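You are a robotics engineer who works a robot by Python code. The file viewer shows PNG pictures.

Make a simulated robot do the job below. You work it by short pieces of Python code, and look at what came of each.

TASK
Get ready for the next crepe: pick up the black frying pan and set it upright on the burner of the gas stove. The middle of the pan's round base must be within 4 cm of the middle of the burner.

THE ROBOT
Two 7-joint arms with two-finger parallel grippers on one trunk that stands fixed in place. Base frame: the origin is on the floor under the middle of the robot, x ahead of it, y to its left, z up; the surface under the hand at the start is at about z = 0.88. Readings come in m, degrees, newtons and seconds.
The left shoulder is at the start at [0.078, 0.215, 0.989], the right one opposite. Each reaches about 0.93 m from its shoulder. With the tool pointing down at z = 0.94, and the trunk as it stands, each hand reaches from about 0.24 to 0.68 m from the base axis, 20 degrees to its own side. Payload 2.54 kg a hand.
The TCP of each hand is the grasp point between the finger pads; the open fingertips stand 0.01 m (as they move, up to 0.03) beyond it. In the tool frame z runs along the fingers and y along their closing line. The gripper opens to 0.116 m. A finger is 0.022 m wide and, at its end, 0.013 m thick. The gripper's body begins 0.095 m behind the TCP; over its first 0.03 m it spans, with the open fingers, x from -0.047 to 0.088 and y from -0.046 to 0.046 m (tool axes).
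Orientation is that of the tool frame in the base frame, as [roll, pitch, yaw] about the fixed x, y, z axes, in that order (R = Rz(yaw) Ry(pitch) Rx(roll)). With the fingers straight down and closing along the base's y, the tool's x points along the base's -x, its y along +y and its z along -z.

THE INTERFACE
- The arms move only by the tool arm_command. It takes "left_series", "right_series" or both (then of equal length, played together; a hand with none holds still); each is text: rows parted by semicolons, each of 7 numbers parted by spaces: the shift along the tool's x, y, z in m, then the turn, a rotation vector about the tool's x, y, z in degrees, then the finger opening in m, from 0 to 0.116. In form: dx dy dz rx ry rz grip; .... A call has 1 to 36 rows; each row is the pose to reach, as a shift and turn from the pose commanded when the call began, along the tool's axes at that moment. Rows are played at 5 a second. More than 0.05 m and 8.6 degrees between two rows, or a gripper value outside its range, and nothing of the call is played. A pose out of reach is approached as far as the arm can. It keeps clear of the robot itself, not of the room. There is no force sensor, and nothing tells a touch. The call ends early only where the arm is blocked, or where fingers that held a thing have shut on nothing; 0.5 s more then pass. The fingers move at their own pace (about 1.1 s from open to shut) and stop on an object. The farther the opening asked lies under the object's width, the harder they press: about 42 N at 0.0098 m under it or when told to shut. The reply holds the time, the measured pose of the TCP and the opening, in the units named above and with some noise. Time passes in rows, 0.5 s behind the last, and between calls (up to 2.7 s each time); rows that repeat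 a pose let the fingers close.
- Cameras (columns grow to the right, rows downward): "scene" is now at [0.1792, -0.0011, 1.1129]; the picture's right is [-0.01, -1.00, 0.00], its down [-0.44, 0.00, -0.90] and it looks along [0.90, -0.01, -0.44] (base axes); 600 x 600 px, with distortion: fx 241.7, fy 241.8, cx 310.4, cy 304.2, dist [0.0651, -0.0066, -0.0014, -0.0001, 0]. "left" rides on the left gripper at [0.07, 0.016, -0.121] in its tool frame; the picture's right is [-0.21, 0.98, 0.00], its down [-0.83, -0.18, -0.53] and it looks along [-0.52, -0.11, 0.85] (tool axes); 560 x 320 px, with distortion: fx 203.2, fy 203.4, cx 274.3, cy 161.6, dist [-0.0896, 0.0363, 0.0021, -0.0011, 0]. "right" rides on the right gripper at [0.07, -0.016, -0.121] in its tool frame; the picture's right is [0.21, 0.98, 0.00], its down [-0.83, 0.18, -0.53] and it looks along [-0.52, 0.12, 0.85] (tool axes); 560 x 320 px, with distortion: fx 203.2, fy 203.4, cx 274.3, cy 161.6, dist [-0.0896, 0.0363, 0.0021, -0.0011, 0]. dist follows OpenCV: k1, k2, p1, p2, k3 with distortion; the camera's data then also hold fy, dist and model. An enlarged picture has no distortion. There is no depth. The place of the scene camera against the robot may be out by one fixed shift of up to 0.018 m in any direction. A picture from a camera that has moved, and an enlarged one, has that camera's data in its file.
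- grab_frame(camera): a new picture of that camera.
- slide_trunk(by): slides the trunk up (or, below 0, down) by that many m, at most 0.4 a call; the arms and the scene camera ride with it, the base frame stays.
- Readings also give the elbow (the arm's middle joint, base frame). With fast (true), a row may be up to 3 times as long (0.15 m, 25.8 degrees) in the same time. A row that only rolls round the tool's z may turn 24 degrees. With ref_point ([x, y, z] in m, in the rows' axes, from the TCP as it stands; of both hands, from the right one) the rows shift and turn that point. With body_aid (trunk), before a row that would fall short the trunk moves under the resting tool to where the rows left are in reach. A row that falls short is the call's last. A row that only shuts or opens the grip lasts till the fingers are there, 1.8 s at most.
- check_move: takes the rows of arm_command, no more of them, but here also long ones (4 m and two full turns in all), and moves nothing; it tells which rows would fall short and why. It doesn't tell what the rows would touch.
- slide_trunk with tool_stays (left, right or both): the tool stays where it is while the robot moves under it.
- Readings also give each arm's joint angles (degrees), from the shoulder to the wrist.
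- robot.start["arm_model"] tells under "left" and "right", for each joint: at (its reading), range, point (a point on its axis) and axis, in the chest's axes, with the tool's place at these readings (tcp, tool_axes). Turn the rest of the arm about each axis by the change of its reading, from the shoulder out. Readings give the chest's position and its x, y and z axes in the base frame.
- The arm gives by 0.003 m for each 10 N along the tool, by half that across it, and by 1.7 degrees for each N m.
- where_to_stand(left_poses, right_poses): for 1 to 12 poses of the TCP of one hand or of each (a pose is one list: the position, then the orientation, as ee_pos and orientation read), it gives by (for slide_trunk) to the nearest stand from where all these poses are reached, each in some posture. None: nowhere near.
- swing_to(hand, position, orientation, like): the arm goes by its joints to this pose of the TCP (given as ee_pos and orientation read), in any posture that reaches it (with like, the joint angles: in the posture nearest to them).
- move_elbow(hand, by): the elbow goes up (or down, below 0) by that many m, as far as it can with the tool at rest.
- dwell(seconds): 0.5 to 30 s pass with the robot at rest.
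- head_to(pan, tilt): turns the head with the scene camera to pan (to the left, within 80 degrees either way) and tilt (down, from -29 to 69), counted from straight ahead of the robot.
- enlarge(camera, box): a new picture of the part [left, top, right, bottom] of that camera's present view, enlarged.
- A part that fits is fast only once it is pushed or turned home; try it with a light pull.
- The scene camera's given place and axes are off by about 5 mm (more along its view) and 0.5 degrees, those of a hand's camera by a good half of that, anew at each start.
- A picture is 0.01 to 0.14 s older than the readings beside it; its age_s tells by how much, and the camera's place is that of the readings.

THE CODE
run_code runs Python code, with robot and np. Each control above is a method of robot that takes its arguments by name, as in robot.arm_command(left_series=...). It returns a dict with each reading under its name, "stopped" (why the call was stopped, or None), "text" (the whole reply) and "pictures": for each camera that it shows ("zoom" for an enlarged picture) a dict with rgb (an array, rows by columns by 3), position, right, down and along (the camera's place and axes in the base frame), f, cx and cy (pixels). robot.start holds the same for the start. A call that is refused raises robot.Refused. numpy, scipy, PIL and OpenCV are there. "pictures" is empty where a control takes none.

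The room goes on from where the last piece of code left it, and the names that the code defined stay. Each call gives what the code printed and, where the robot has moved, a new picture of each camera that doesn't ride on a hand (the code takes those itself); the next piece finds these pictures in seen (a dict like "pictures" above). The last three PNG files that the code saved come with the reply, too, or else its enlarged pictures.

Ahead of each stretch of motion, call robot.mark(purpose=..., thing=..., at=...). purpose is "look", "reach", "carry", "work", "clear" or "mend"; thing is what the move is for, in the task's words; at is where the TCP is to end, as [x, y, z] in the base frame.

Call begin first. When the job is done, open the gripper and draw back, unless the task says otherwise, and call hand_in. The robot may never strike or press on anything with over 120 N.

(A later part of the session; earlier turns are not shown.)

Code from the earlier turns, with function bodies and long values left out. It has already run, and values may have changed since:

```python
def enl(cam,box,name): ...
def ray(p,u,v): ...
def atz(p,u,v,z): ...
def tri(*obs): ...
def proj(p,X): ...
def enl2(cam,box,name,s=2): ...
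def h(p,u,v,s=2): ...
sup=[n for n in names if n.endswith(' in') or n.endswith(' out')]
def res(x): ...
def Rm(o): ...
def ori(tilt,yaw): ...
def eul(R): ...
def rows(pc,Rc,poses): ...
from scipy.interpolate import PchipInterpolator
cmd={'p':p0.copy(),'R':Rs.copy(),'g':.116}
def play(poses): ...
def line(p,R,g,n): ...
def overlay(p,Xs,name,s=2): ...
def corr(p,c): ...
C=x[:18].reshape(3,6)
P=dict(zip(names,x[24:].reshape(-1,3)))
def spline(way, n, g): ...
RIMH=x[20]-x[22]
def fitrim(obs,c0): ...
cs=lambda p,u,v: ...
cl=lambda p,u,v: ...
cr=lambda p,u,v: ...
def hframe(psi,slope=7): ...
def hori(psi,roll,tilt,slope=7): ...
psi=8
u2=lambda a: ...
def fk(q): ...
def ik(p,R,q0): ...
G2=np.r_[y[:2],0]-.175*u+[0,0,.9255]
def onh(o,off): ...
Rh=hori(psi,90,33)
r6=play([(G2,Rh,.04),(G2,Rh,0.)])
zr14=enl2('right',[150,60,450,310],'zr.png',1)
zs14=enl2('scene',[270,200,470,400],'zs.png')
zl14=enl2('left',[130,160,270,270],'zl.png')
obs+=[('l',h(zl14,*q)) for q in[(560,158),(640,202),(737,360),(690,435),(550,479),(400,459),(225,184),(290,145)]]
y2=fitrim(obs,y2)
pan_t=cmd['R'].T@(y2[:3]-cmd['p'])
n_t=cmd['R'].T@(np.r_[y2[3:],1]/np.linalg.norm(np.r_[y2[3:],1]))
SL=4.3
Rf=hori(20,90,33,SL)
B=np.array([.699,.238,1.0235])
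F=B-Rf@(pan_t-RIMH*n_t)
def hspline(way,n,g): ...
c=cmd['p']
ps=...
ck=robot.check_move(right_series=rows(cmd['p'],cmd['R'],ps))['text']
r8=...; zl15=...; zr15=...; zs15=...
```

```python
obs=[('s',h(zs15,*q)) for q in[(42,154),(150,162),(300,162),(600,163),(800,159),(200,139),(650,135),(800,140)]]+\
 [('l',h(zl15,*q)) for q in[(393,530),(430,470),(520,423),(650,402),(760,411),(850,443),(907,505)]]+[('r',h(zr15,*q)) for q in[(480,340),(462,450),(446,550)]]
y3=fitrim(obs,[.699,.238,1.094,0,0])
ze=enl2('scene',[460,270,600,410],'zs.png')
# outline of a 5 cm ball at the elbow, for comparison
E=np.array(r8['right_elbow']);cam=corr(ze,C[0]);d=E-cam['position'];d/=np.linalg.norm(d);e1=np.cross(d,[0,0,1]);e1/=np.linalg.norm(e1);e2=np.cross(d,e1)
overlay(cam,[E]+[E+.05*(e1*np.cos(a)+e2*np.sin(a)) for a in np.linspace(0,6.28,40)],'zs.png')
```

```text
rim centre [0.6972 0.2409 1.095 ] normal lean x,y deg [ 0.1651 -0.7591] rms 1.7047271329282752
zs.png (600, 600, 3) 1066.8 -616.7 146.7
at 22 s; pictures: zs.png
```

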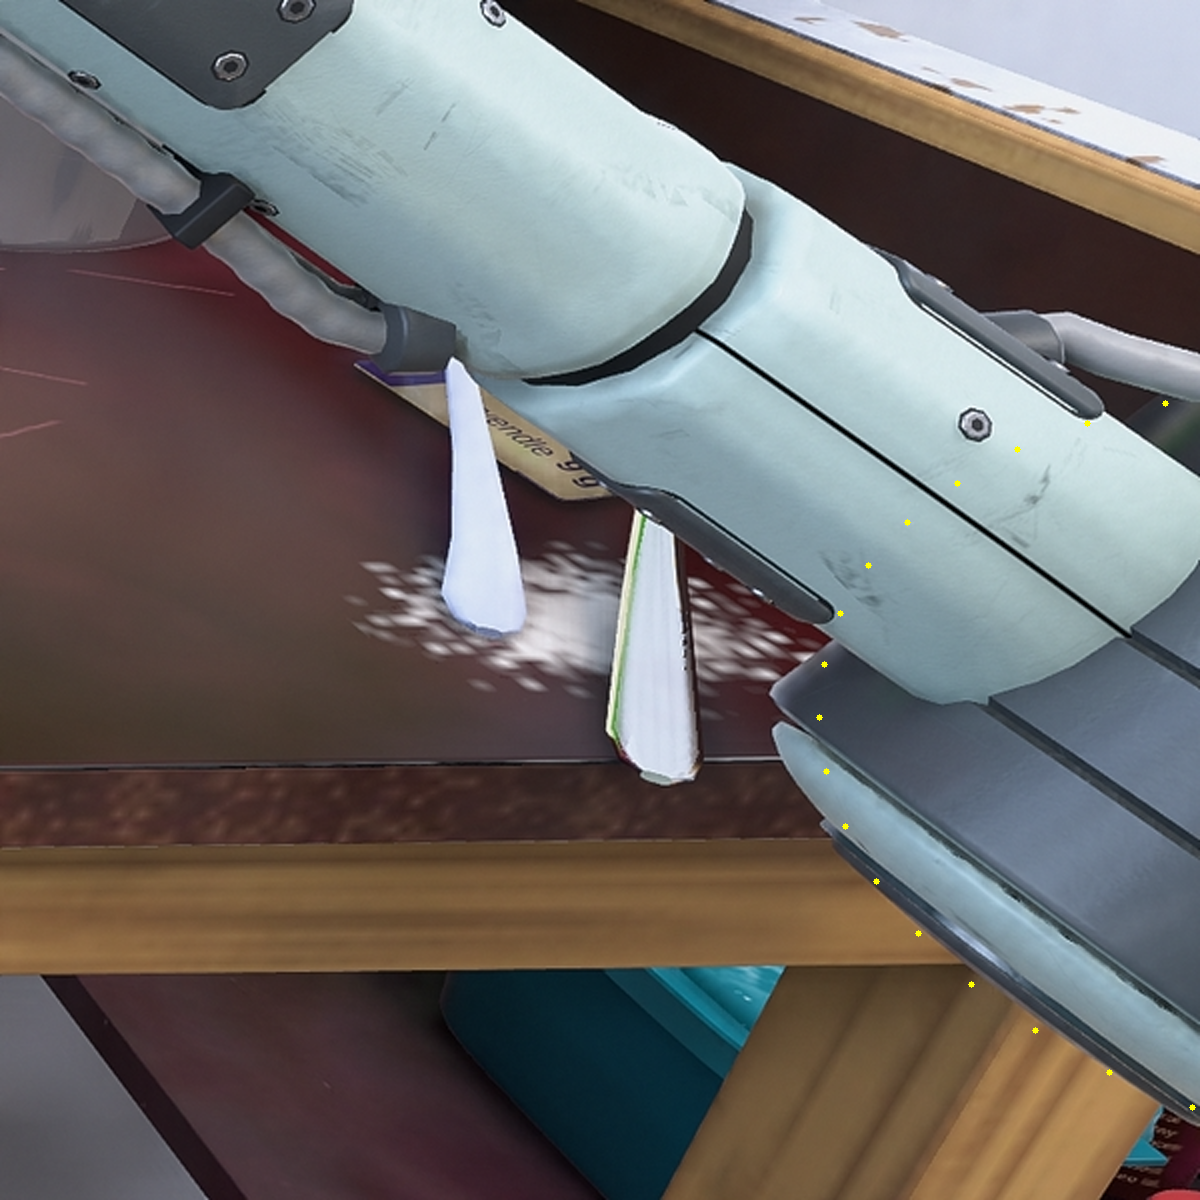

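```python
F2=F+[.001,-.002,-.002]
robot.mark(purpose='carry',thing='black frying pan',at=[float(v) for v in F2])
re=robot.move_elbow(hand='right',by=.06);print(re['text'])
Rf2=hori(20,90,33,5.0)
r9=play(line(F2,Rf2,0.,5))
zs16=enl2('scene',[110,170,300,360],'zs.png')
zr16=enl2('right',[150,60,450,310],'zr.png')
```

```text
clock: 23.1
left_ee_pos: [0.3365, 0.2325, 1.1825]
left_orientation: [180.0, 0.0, 180.0]
left_grip_width: 0.1162
left_joint angles: [0.1, 141.3, 44.5, 94.5, -28.7, 112.1, -140.1]
left_elbow: [0.0924, 0.4218, 1.2749]
right_ee_pos: [0.5353, 0.1768, 1.0973]
right_orientation: [92.4, -3.7, 166.9]
right_grip_width: 0.0169
right_joint angles: [86.1, 26.6, -66.2, 105.1, -90.3, 24.7, -83.9]
right_elbow: [0.4001, -0.3543, 0.9774]
trunk travel left (down, up): [-0.226, 0.063]
chest position: [0.049, -0.0003, 0.9915]
chest axes: [[1.0, 0.0, -0.0009], [0.0, 1.0, -0.0002], [0.0009, 0.0002, 1.0]]
head pan, tilt: [-0.6, 26.1]
clock: 24.6
left_ee_pos: [0.3351, 0.2325, 1.1832]
left_orientation: [180.0, 0.0, 180.0]
left_grip_width: 0.1162
left_joint angles: [0.1, 141.3, 44.5, 94.5, -28.7, 112.1, -140.1]
left_elbow: [0.0924, 0.4218, 1.2749]
right_ee_pos: [0.5353, 0.1759, 1.075]
right_orientation: [92.5, -3.4, 167.2]
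right_grip_width: 0.0169
right_joint angles: [83.5, 27.2, -66.9, 106.0, -90.7, 23.4, -86.1]
right_elbow: [0.3993, -0.3597, 0.9649]
right joints allow a turn about the tool's z of: [260.0, -80.0]
trunk travel left (down, up): [-0.226, 0.063]
chest position: [0.0477, 0.0003, 0.9921]
chest axes: [[1.0, 0.0, -0.0001], [0.0, 1.0, -0.0001], [0.0001, 0.0001, 1.0]]
head pan, tilt: [-0.6, 26.1]
aim [0.5359 0.1756 1.0735] [ 92.7  -4.2 166.9]
zs.png (600, 600, 3) 775.5 625.2 421.5
zr.png (318, 560, 3) 244.7 245.9 130.4
at 25 s; pictures: scene, zs.png, zr.png
```

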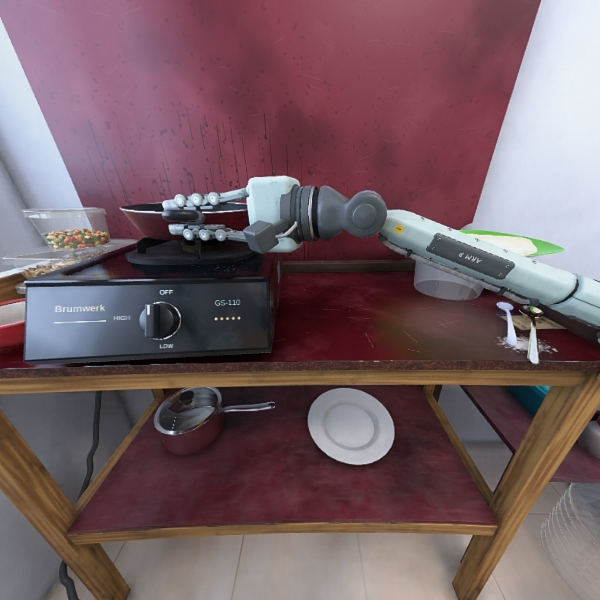

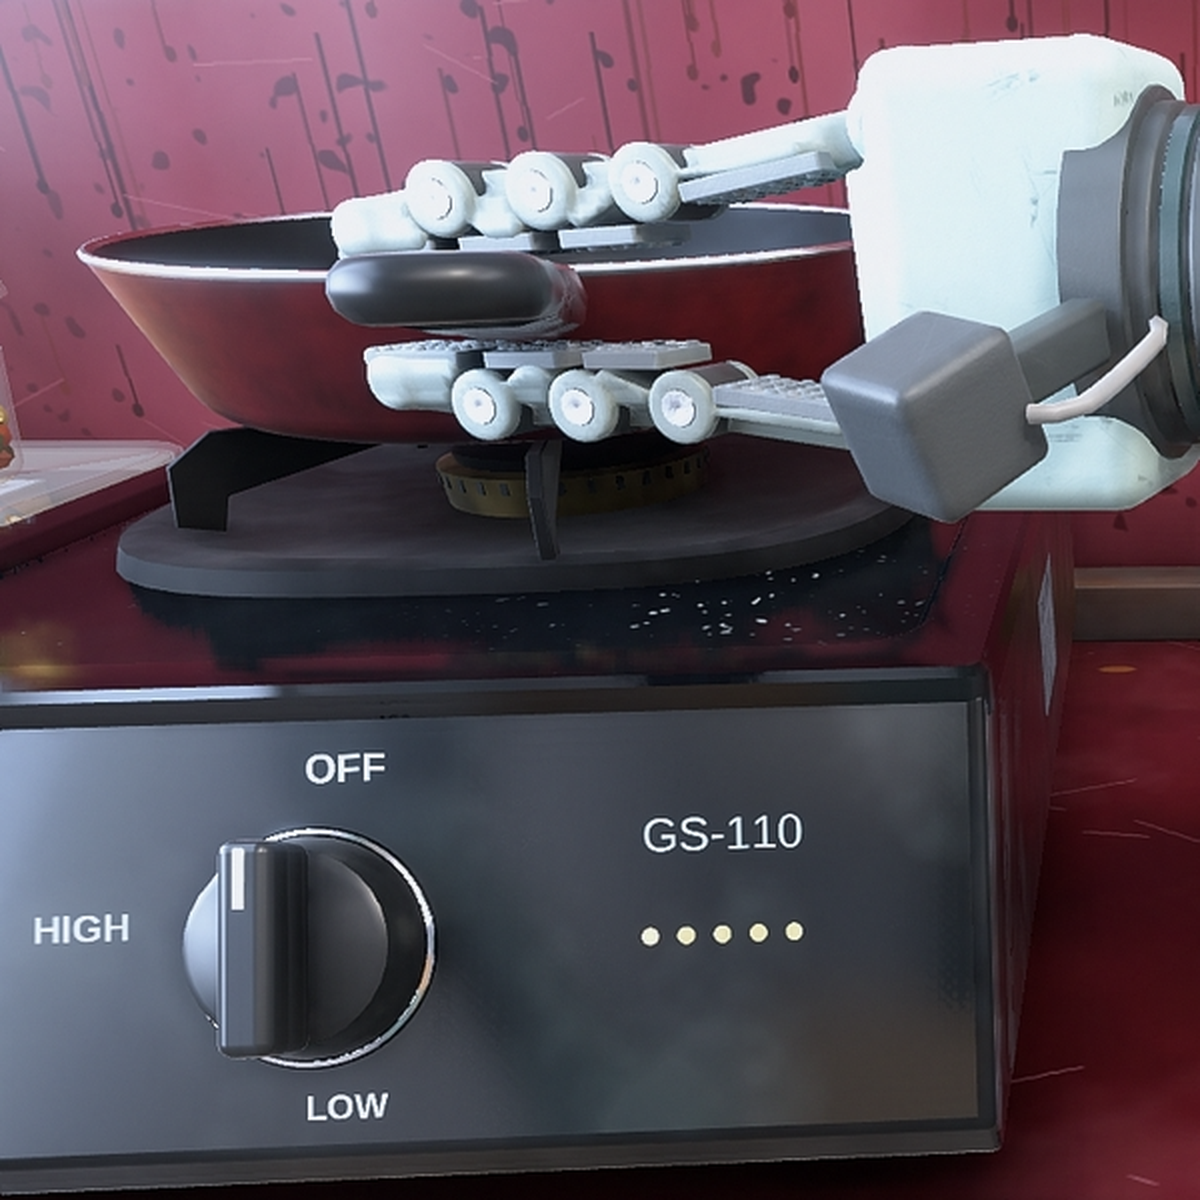

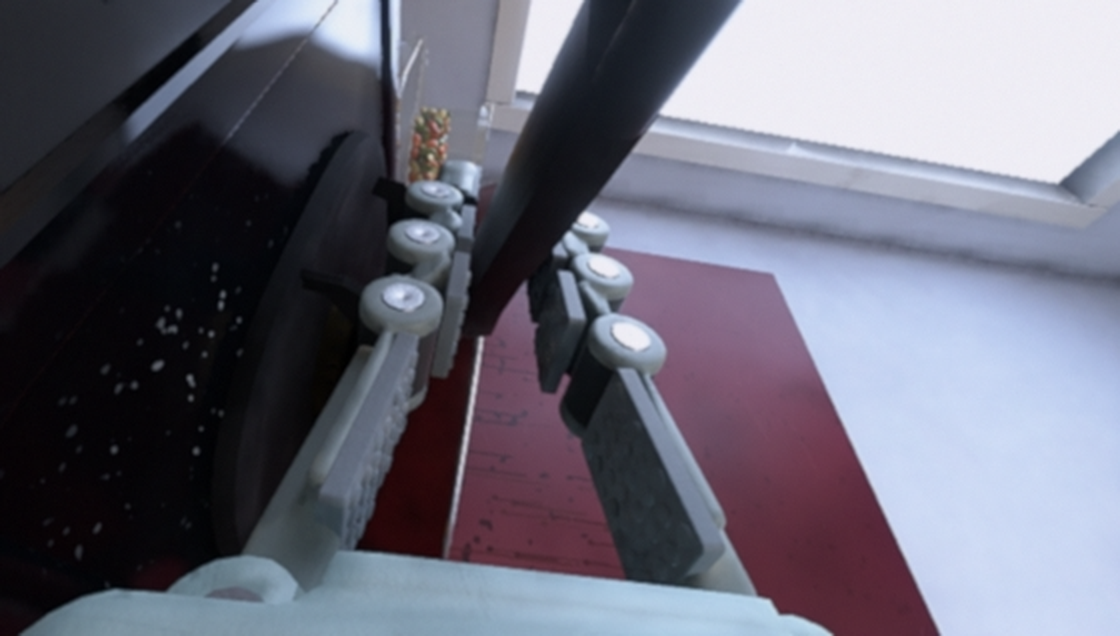

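```python
zt=Rf2[:,2].copy();zt[2]=0;zt/=np.linalg.norm(zt)
End=F2-.14*zt+[-.01,0,.04]
ps=[(F2,Rf2,.056)]+hspline([(F2,20,5),(F2-.06*zt+[0,0,.003],20,5),(End,20,5)],8,.056)
ck=robot.check_move(right_series=rows(cmd['p'],cmd['R'],ps))['text'];print(ck)
if 'every row' in ck:
    robot.mark(purpose='clear',thing='black frying pan',at=[float(v) for v in End])
    r10=play(ps)
    zl17=enl2('left',[190,160,400,300],'zl.png')
    zs17=enl2('scene',[110,170,300,360],'zs.png')
    zr17=enl2('right',[150,60,450,310],'zr.png')
```

```text
every row is in reach
clock: 27.5
left_ee_pos: [0.3351, 0.2323, 1.1833]
left_orientation: [180.0, 0.0, 180.0]
left_grip_width: 0.1162
left_joint angles: [0.0, 141.7, 44.6, 93.7, -28.6, 112.6, -140.3]
left_elbow: [0.091, 0.4191, 1.2697]
right_ee_pos: [0.4934, 0.0387, 1.1139]
right_orientation: [92.8, -4.3, 167.1]
right_grip_width: 0.0564
right_joint angles: [80.2, 47.6, -53.4, 118.0, -68.6, 32.4, -97.1]
right_elbow: [0.323, -0.4611, 0.9588]
right joints allow a turn about the tool's z of: [360.0, -80.0]
trunk travel left (down, up): [-0.226, 0.063]
chest position: [0.0485, -0.0005, 0.9892]
chest axes: [[1.0, 0.0, -0.0001], [0.0, 1.0, 0.0], [0.0001, 0.0, 1.0]]
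head pan, tilt: [-0.6, 26.1]
aim [0.4946 0.0391 1.1135] [ 92.7  -4.2 166.9]
zl.png (318, 560, 3) 439.9 231.2 3.8
zs.png (600, 600, 3) 775.5 625.2 421.5
zr.png (318, 560, 3) 244.7 245.9 130.4
at 27 s; pictures: scene, zl.png, zs.png, zr.png
```

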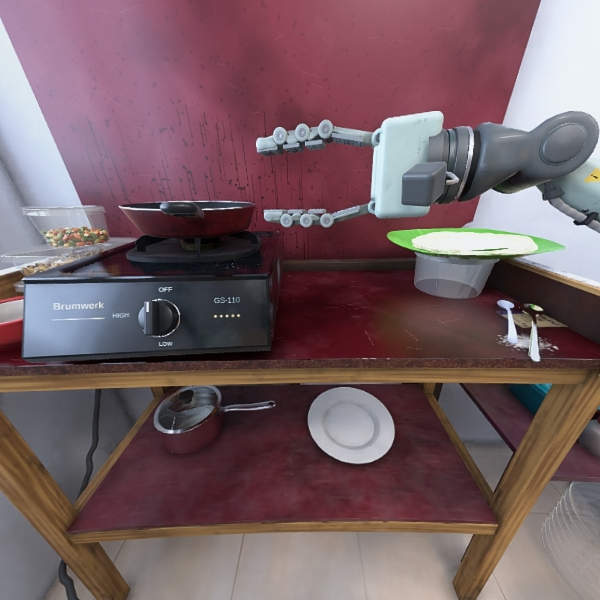

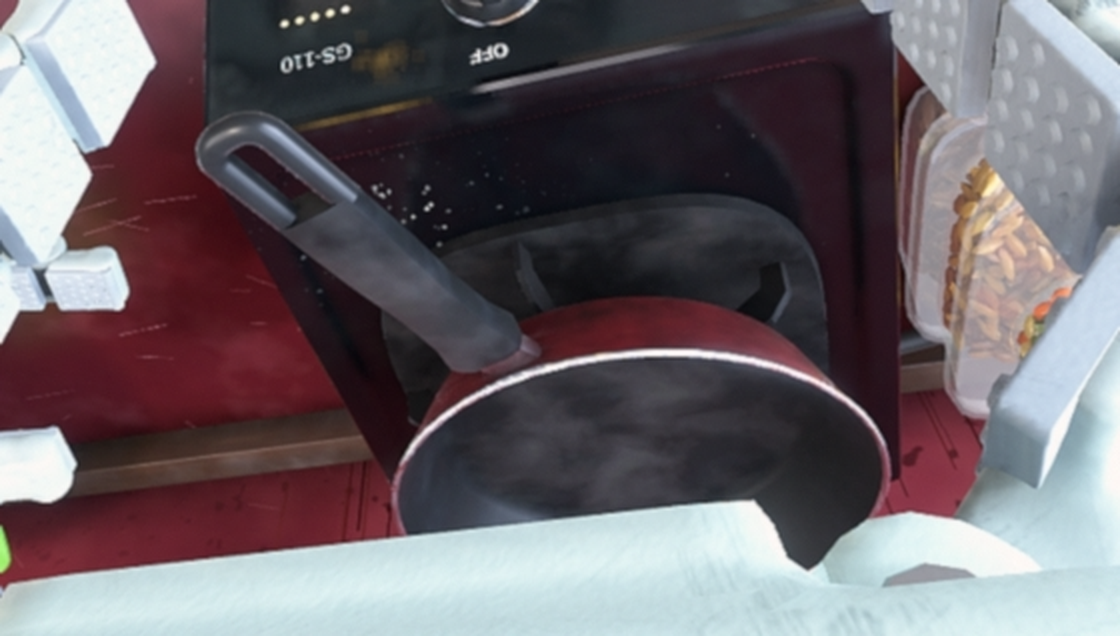

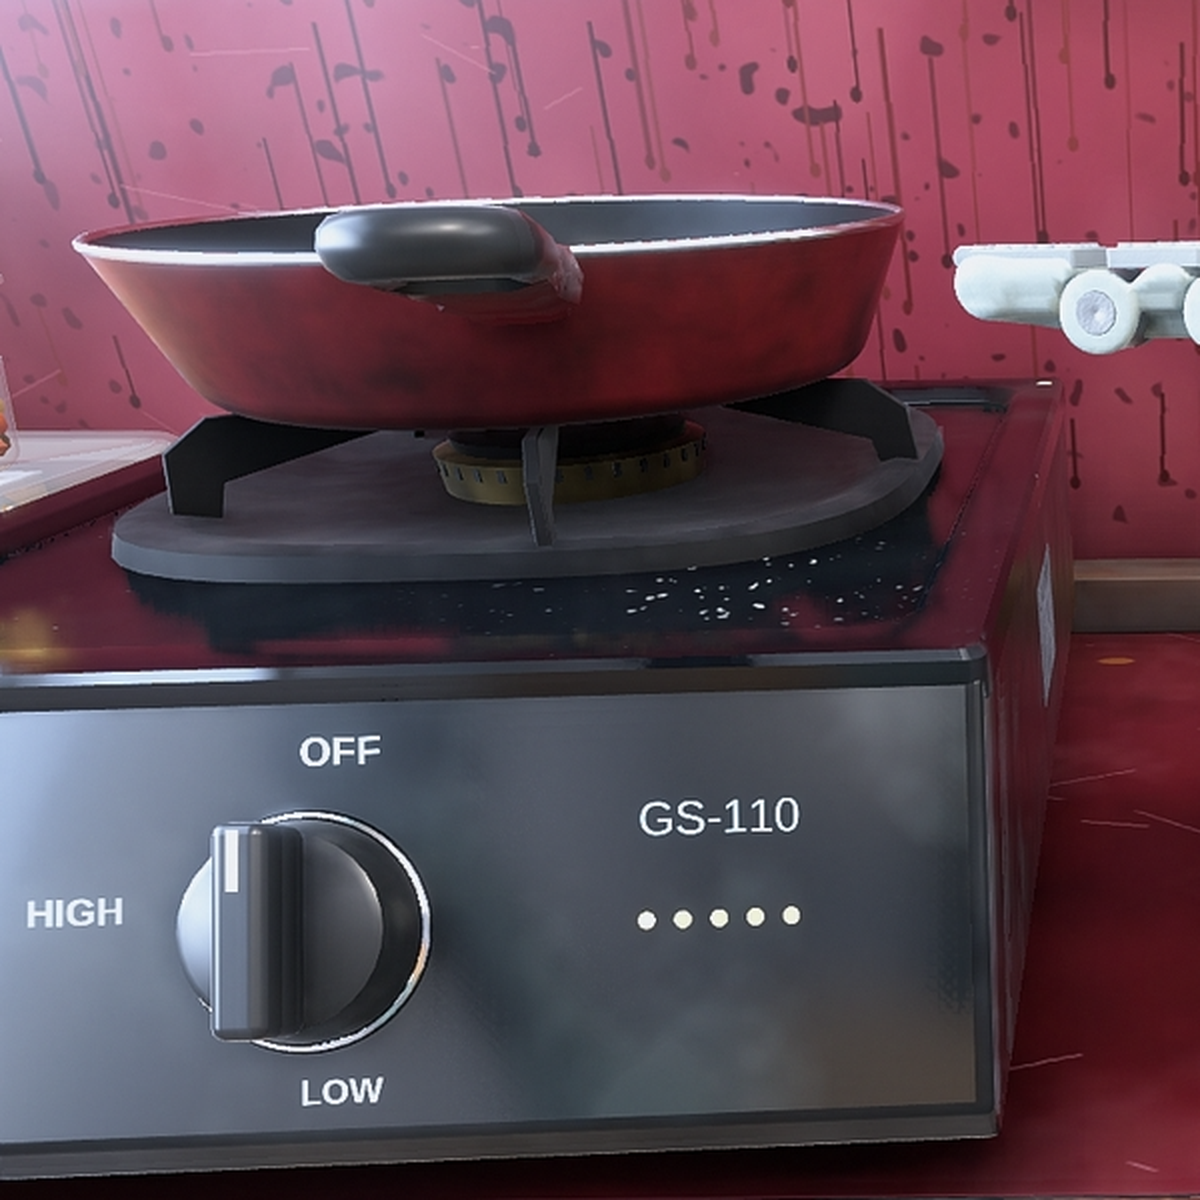

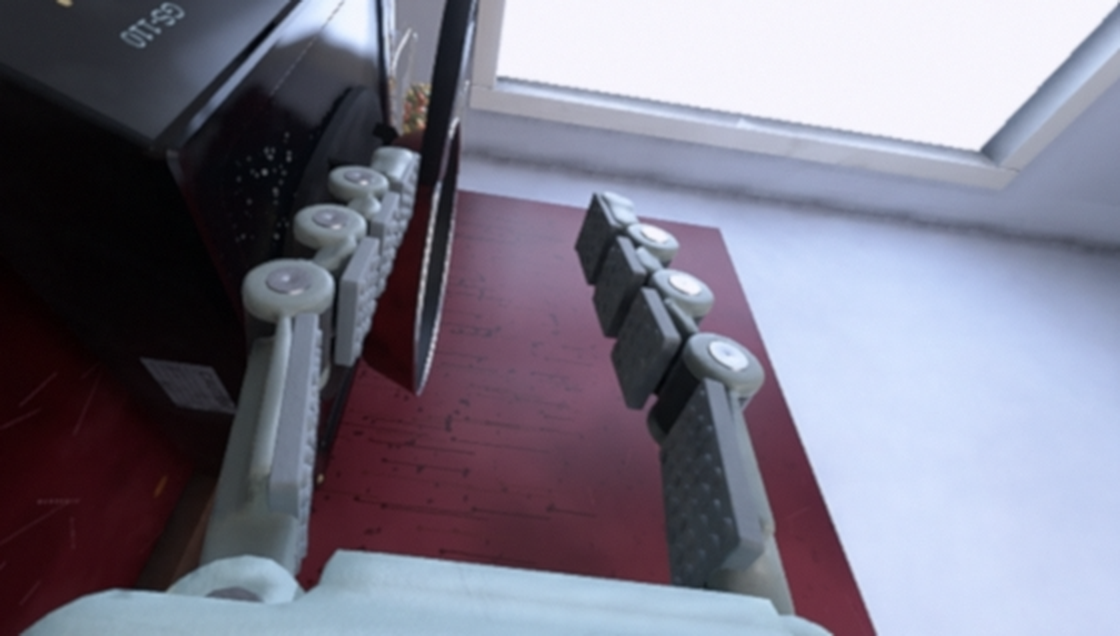

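```python
obs=[('s',h(zs17,*q)) for q in[(75,244),(150,256),(300,259),(600,250),(800,233),(902,211),(200,221),(650,198),(800,199)]]+\
 [('l',h(zl17,*q)) for q in[(395,500),(420,438),(500,384),(650,354),(760,362),(850,403),(888,470),(875,512)]]
y4=fitrim(obs,[.699,.238,1.073,0,0])
bc=np.mean([P[n] for n in sup],0);print('offset',np.linalg.norm(y4[:2]-bc[:2]),'base z',y4[2]-RIMH,'supports',bc[2])
```

```text
rim centre [0.6993 0.2406 1.0723] normal lean x,y deg [0.0211 0.0783] rms 0.6770061163231206
offset 0.0024809427033068163 base z 1.0235659296582638 supports 1.0234983097303734
at 27 s; pictures: none, as the robot has not moved
```

Request:
hand_in()

```text
Handed in.
```

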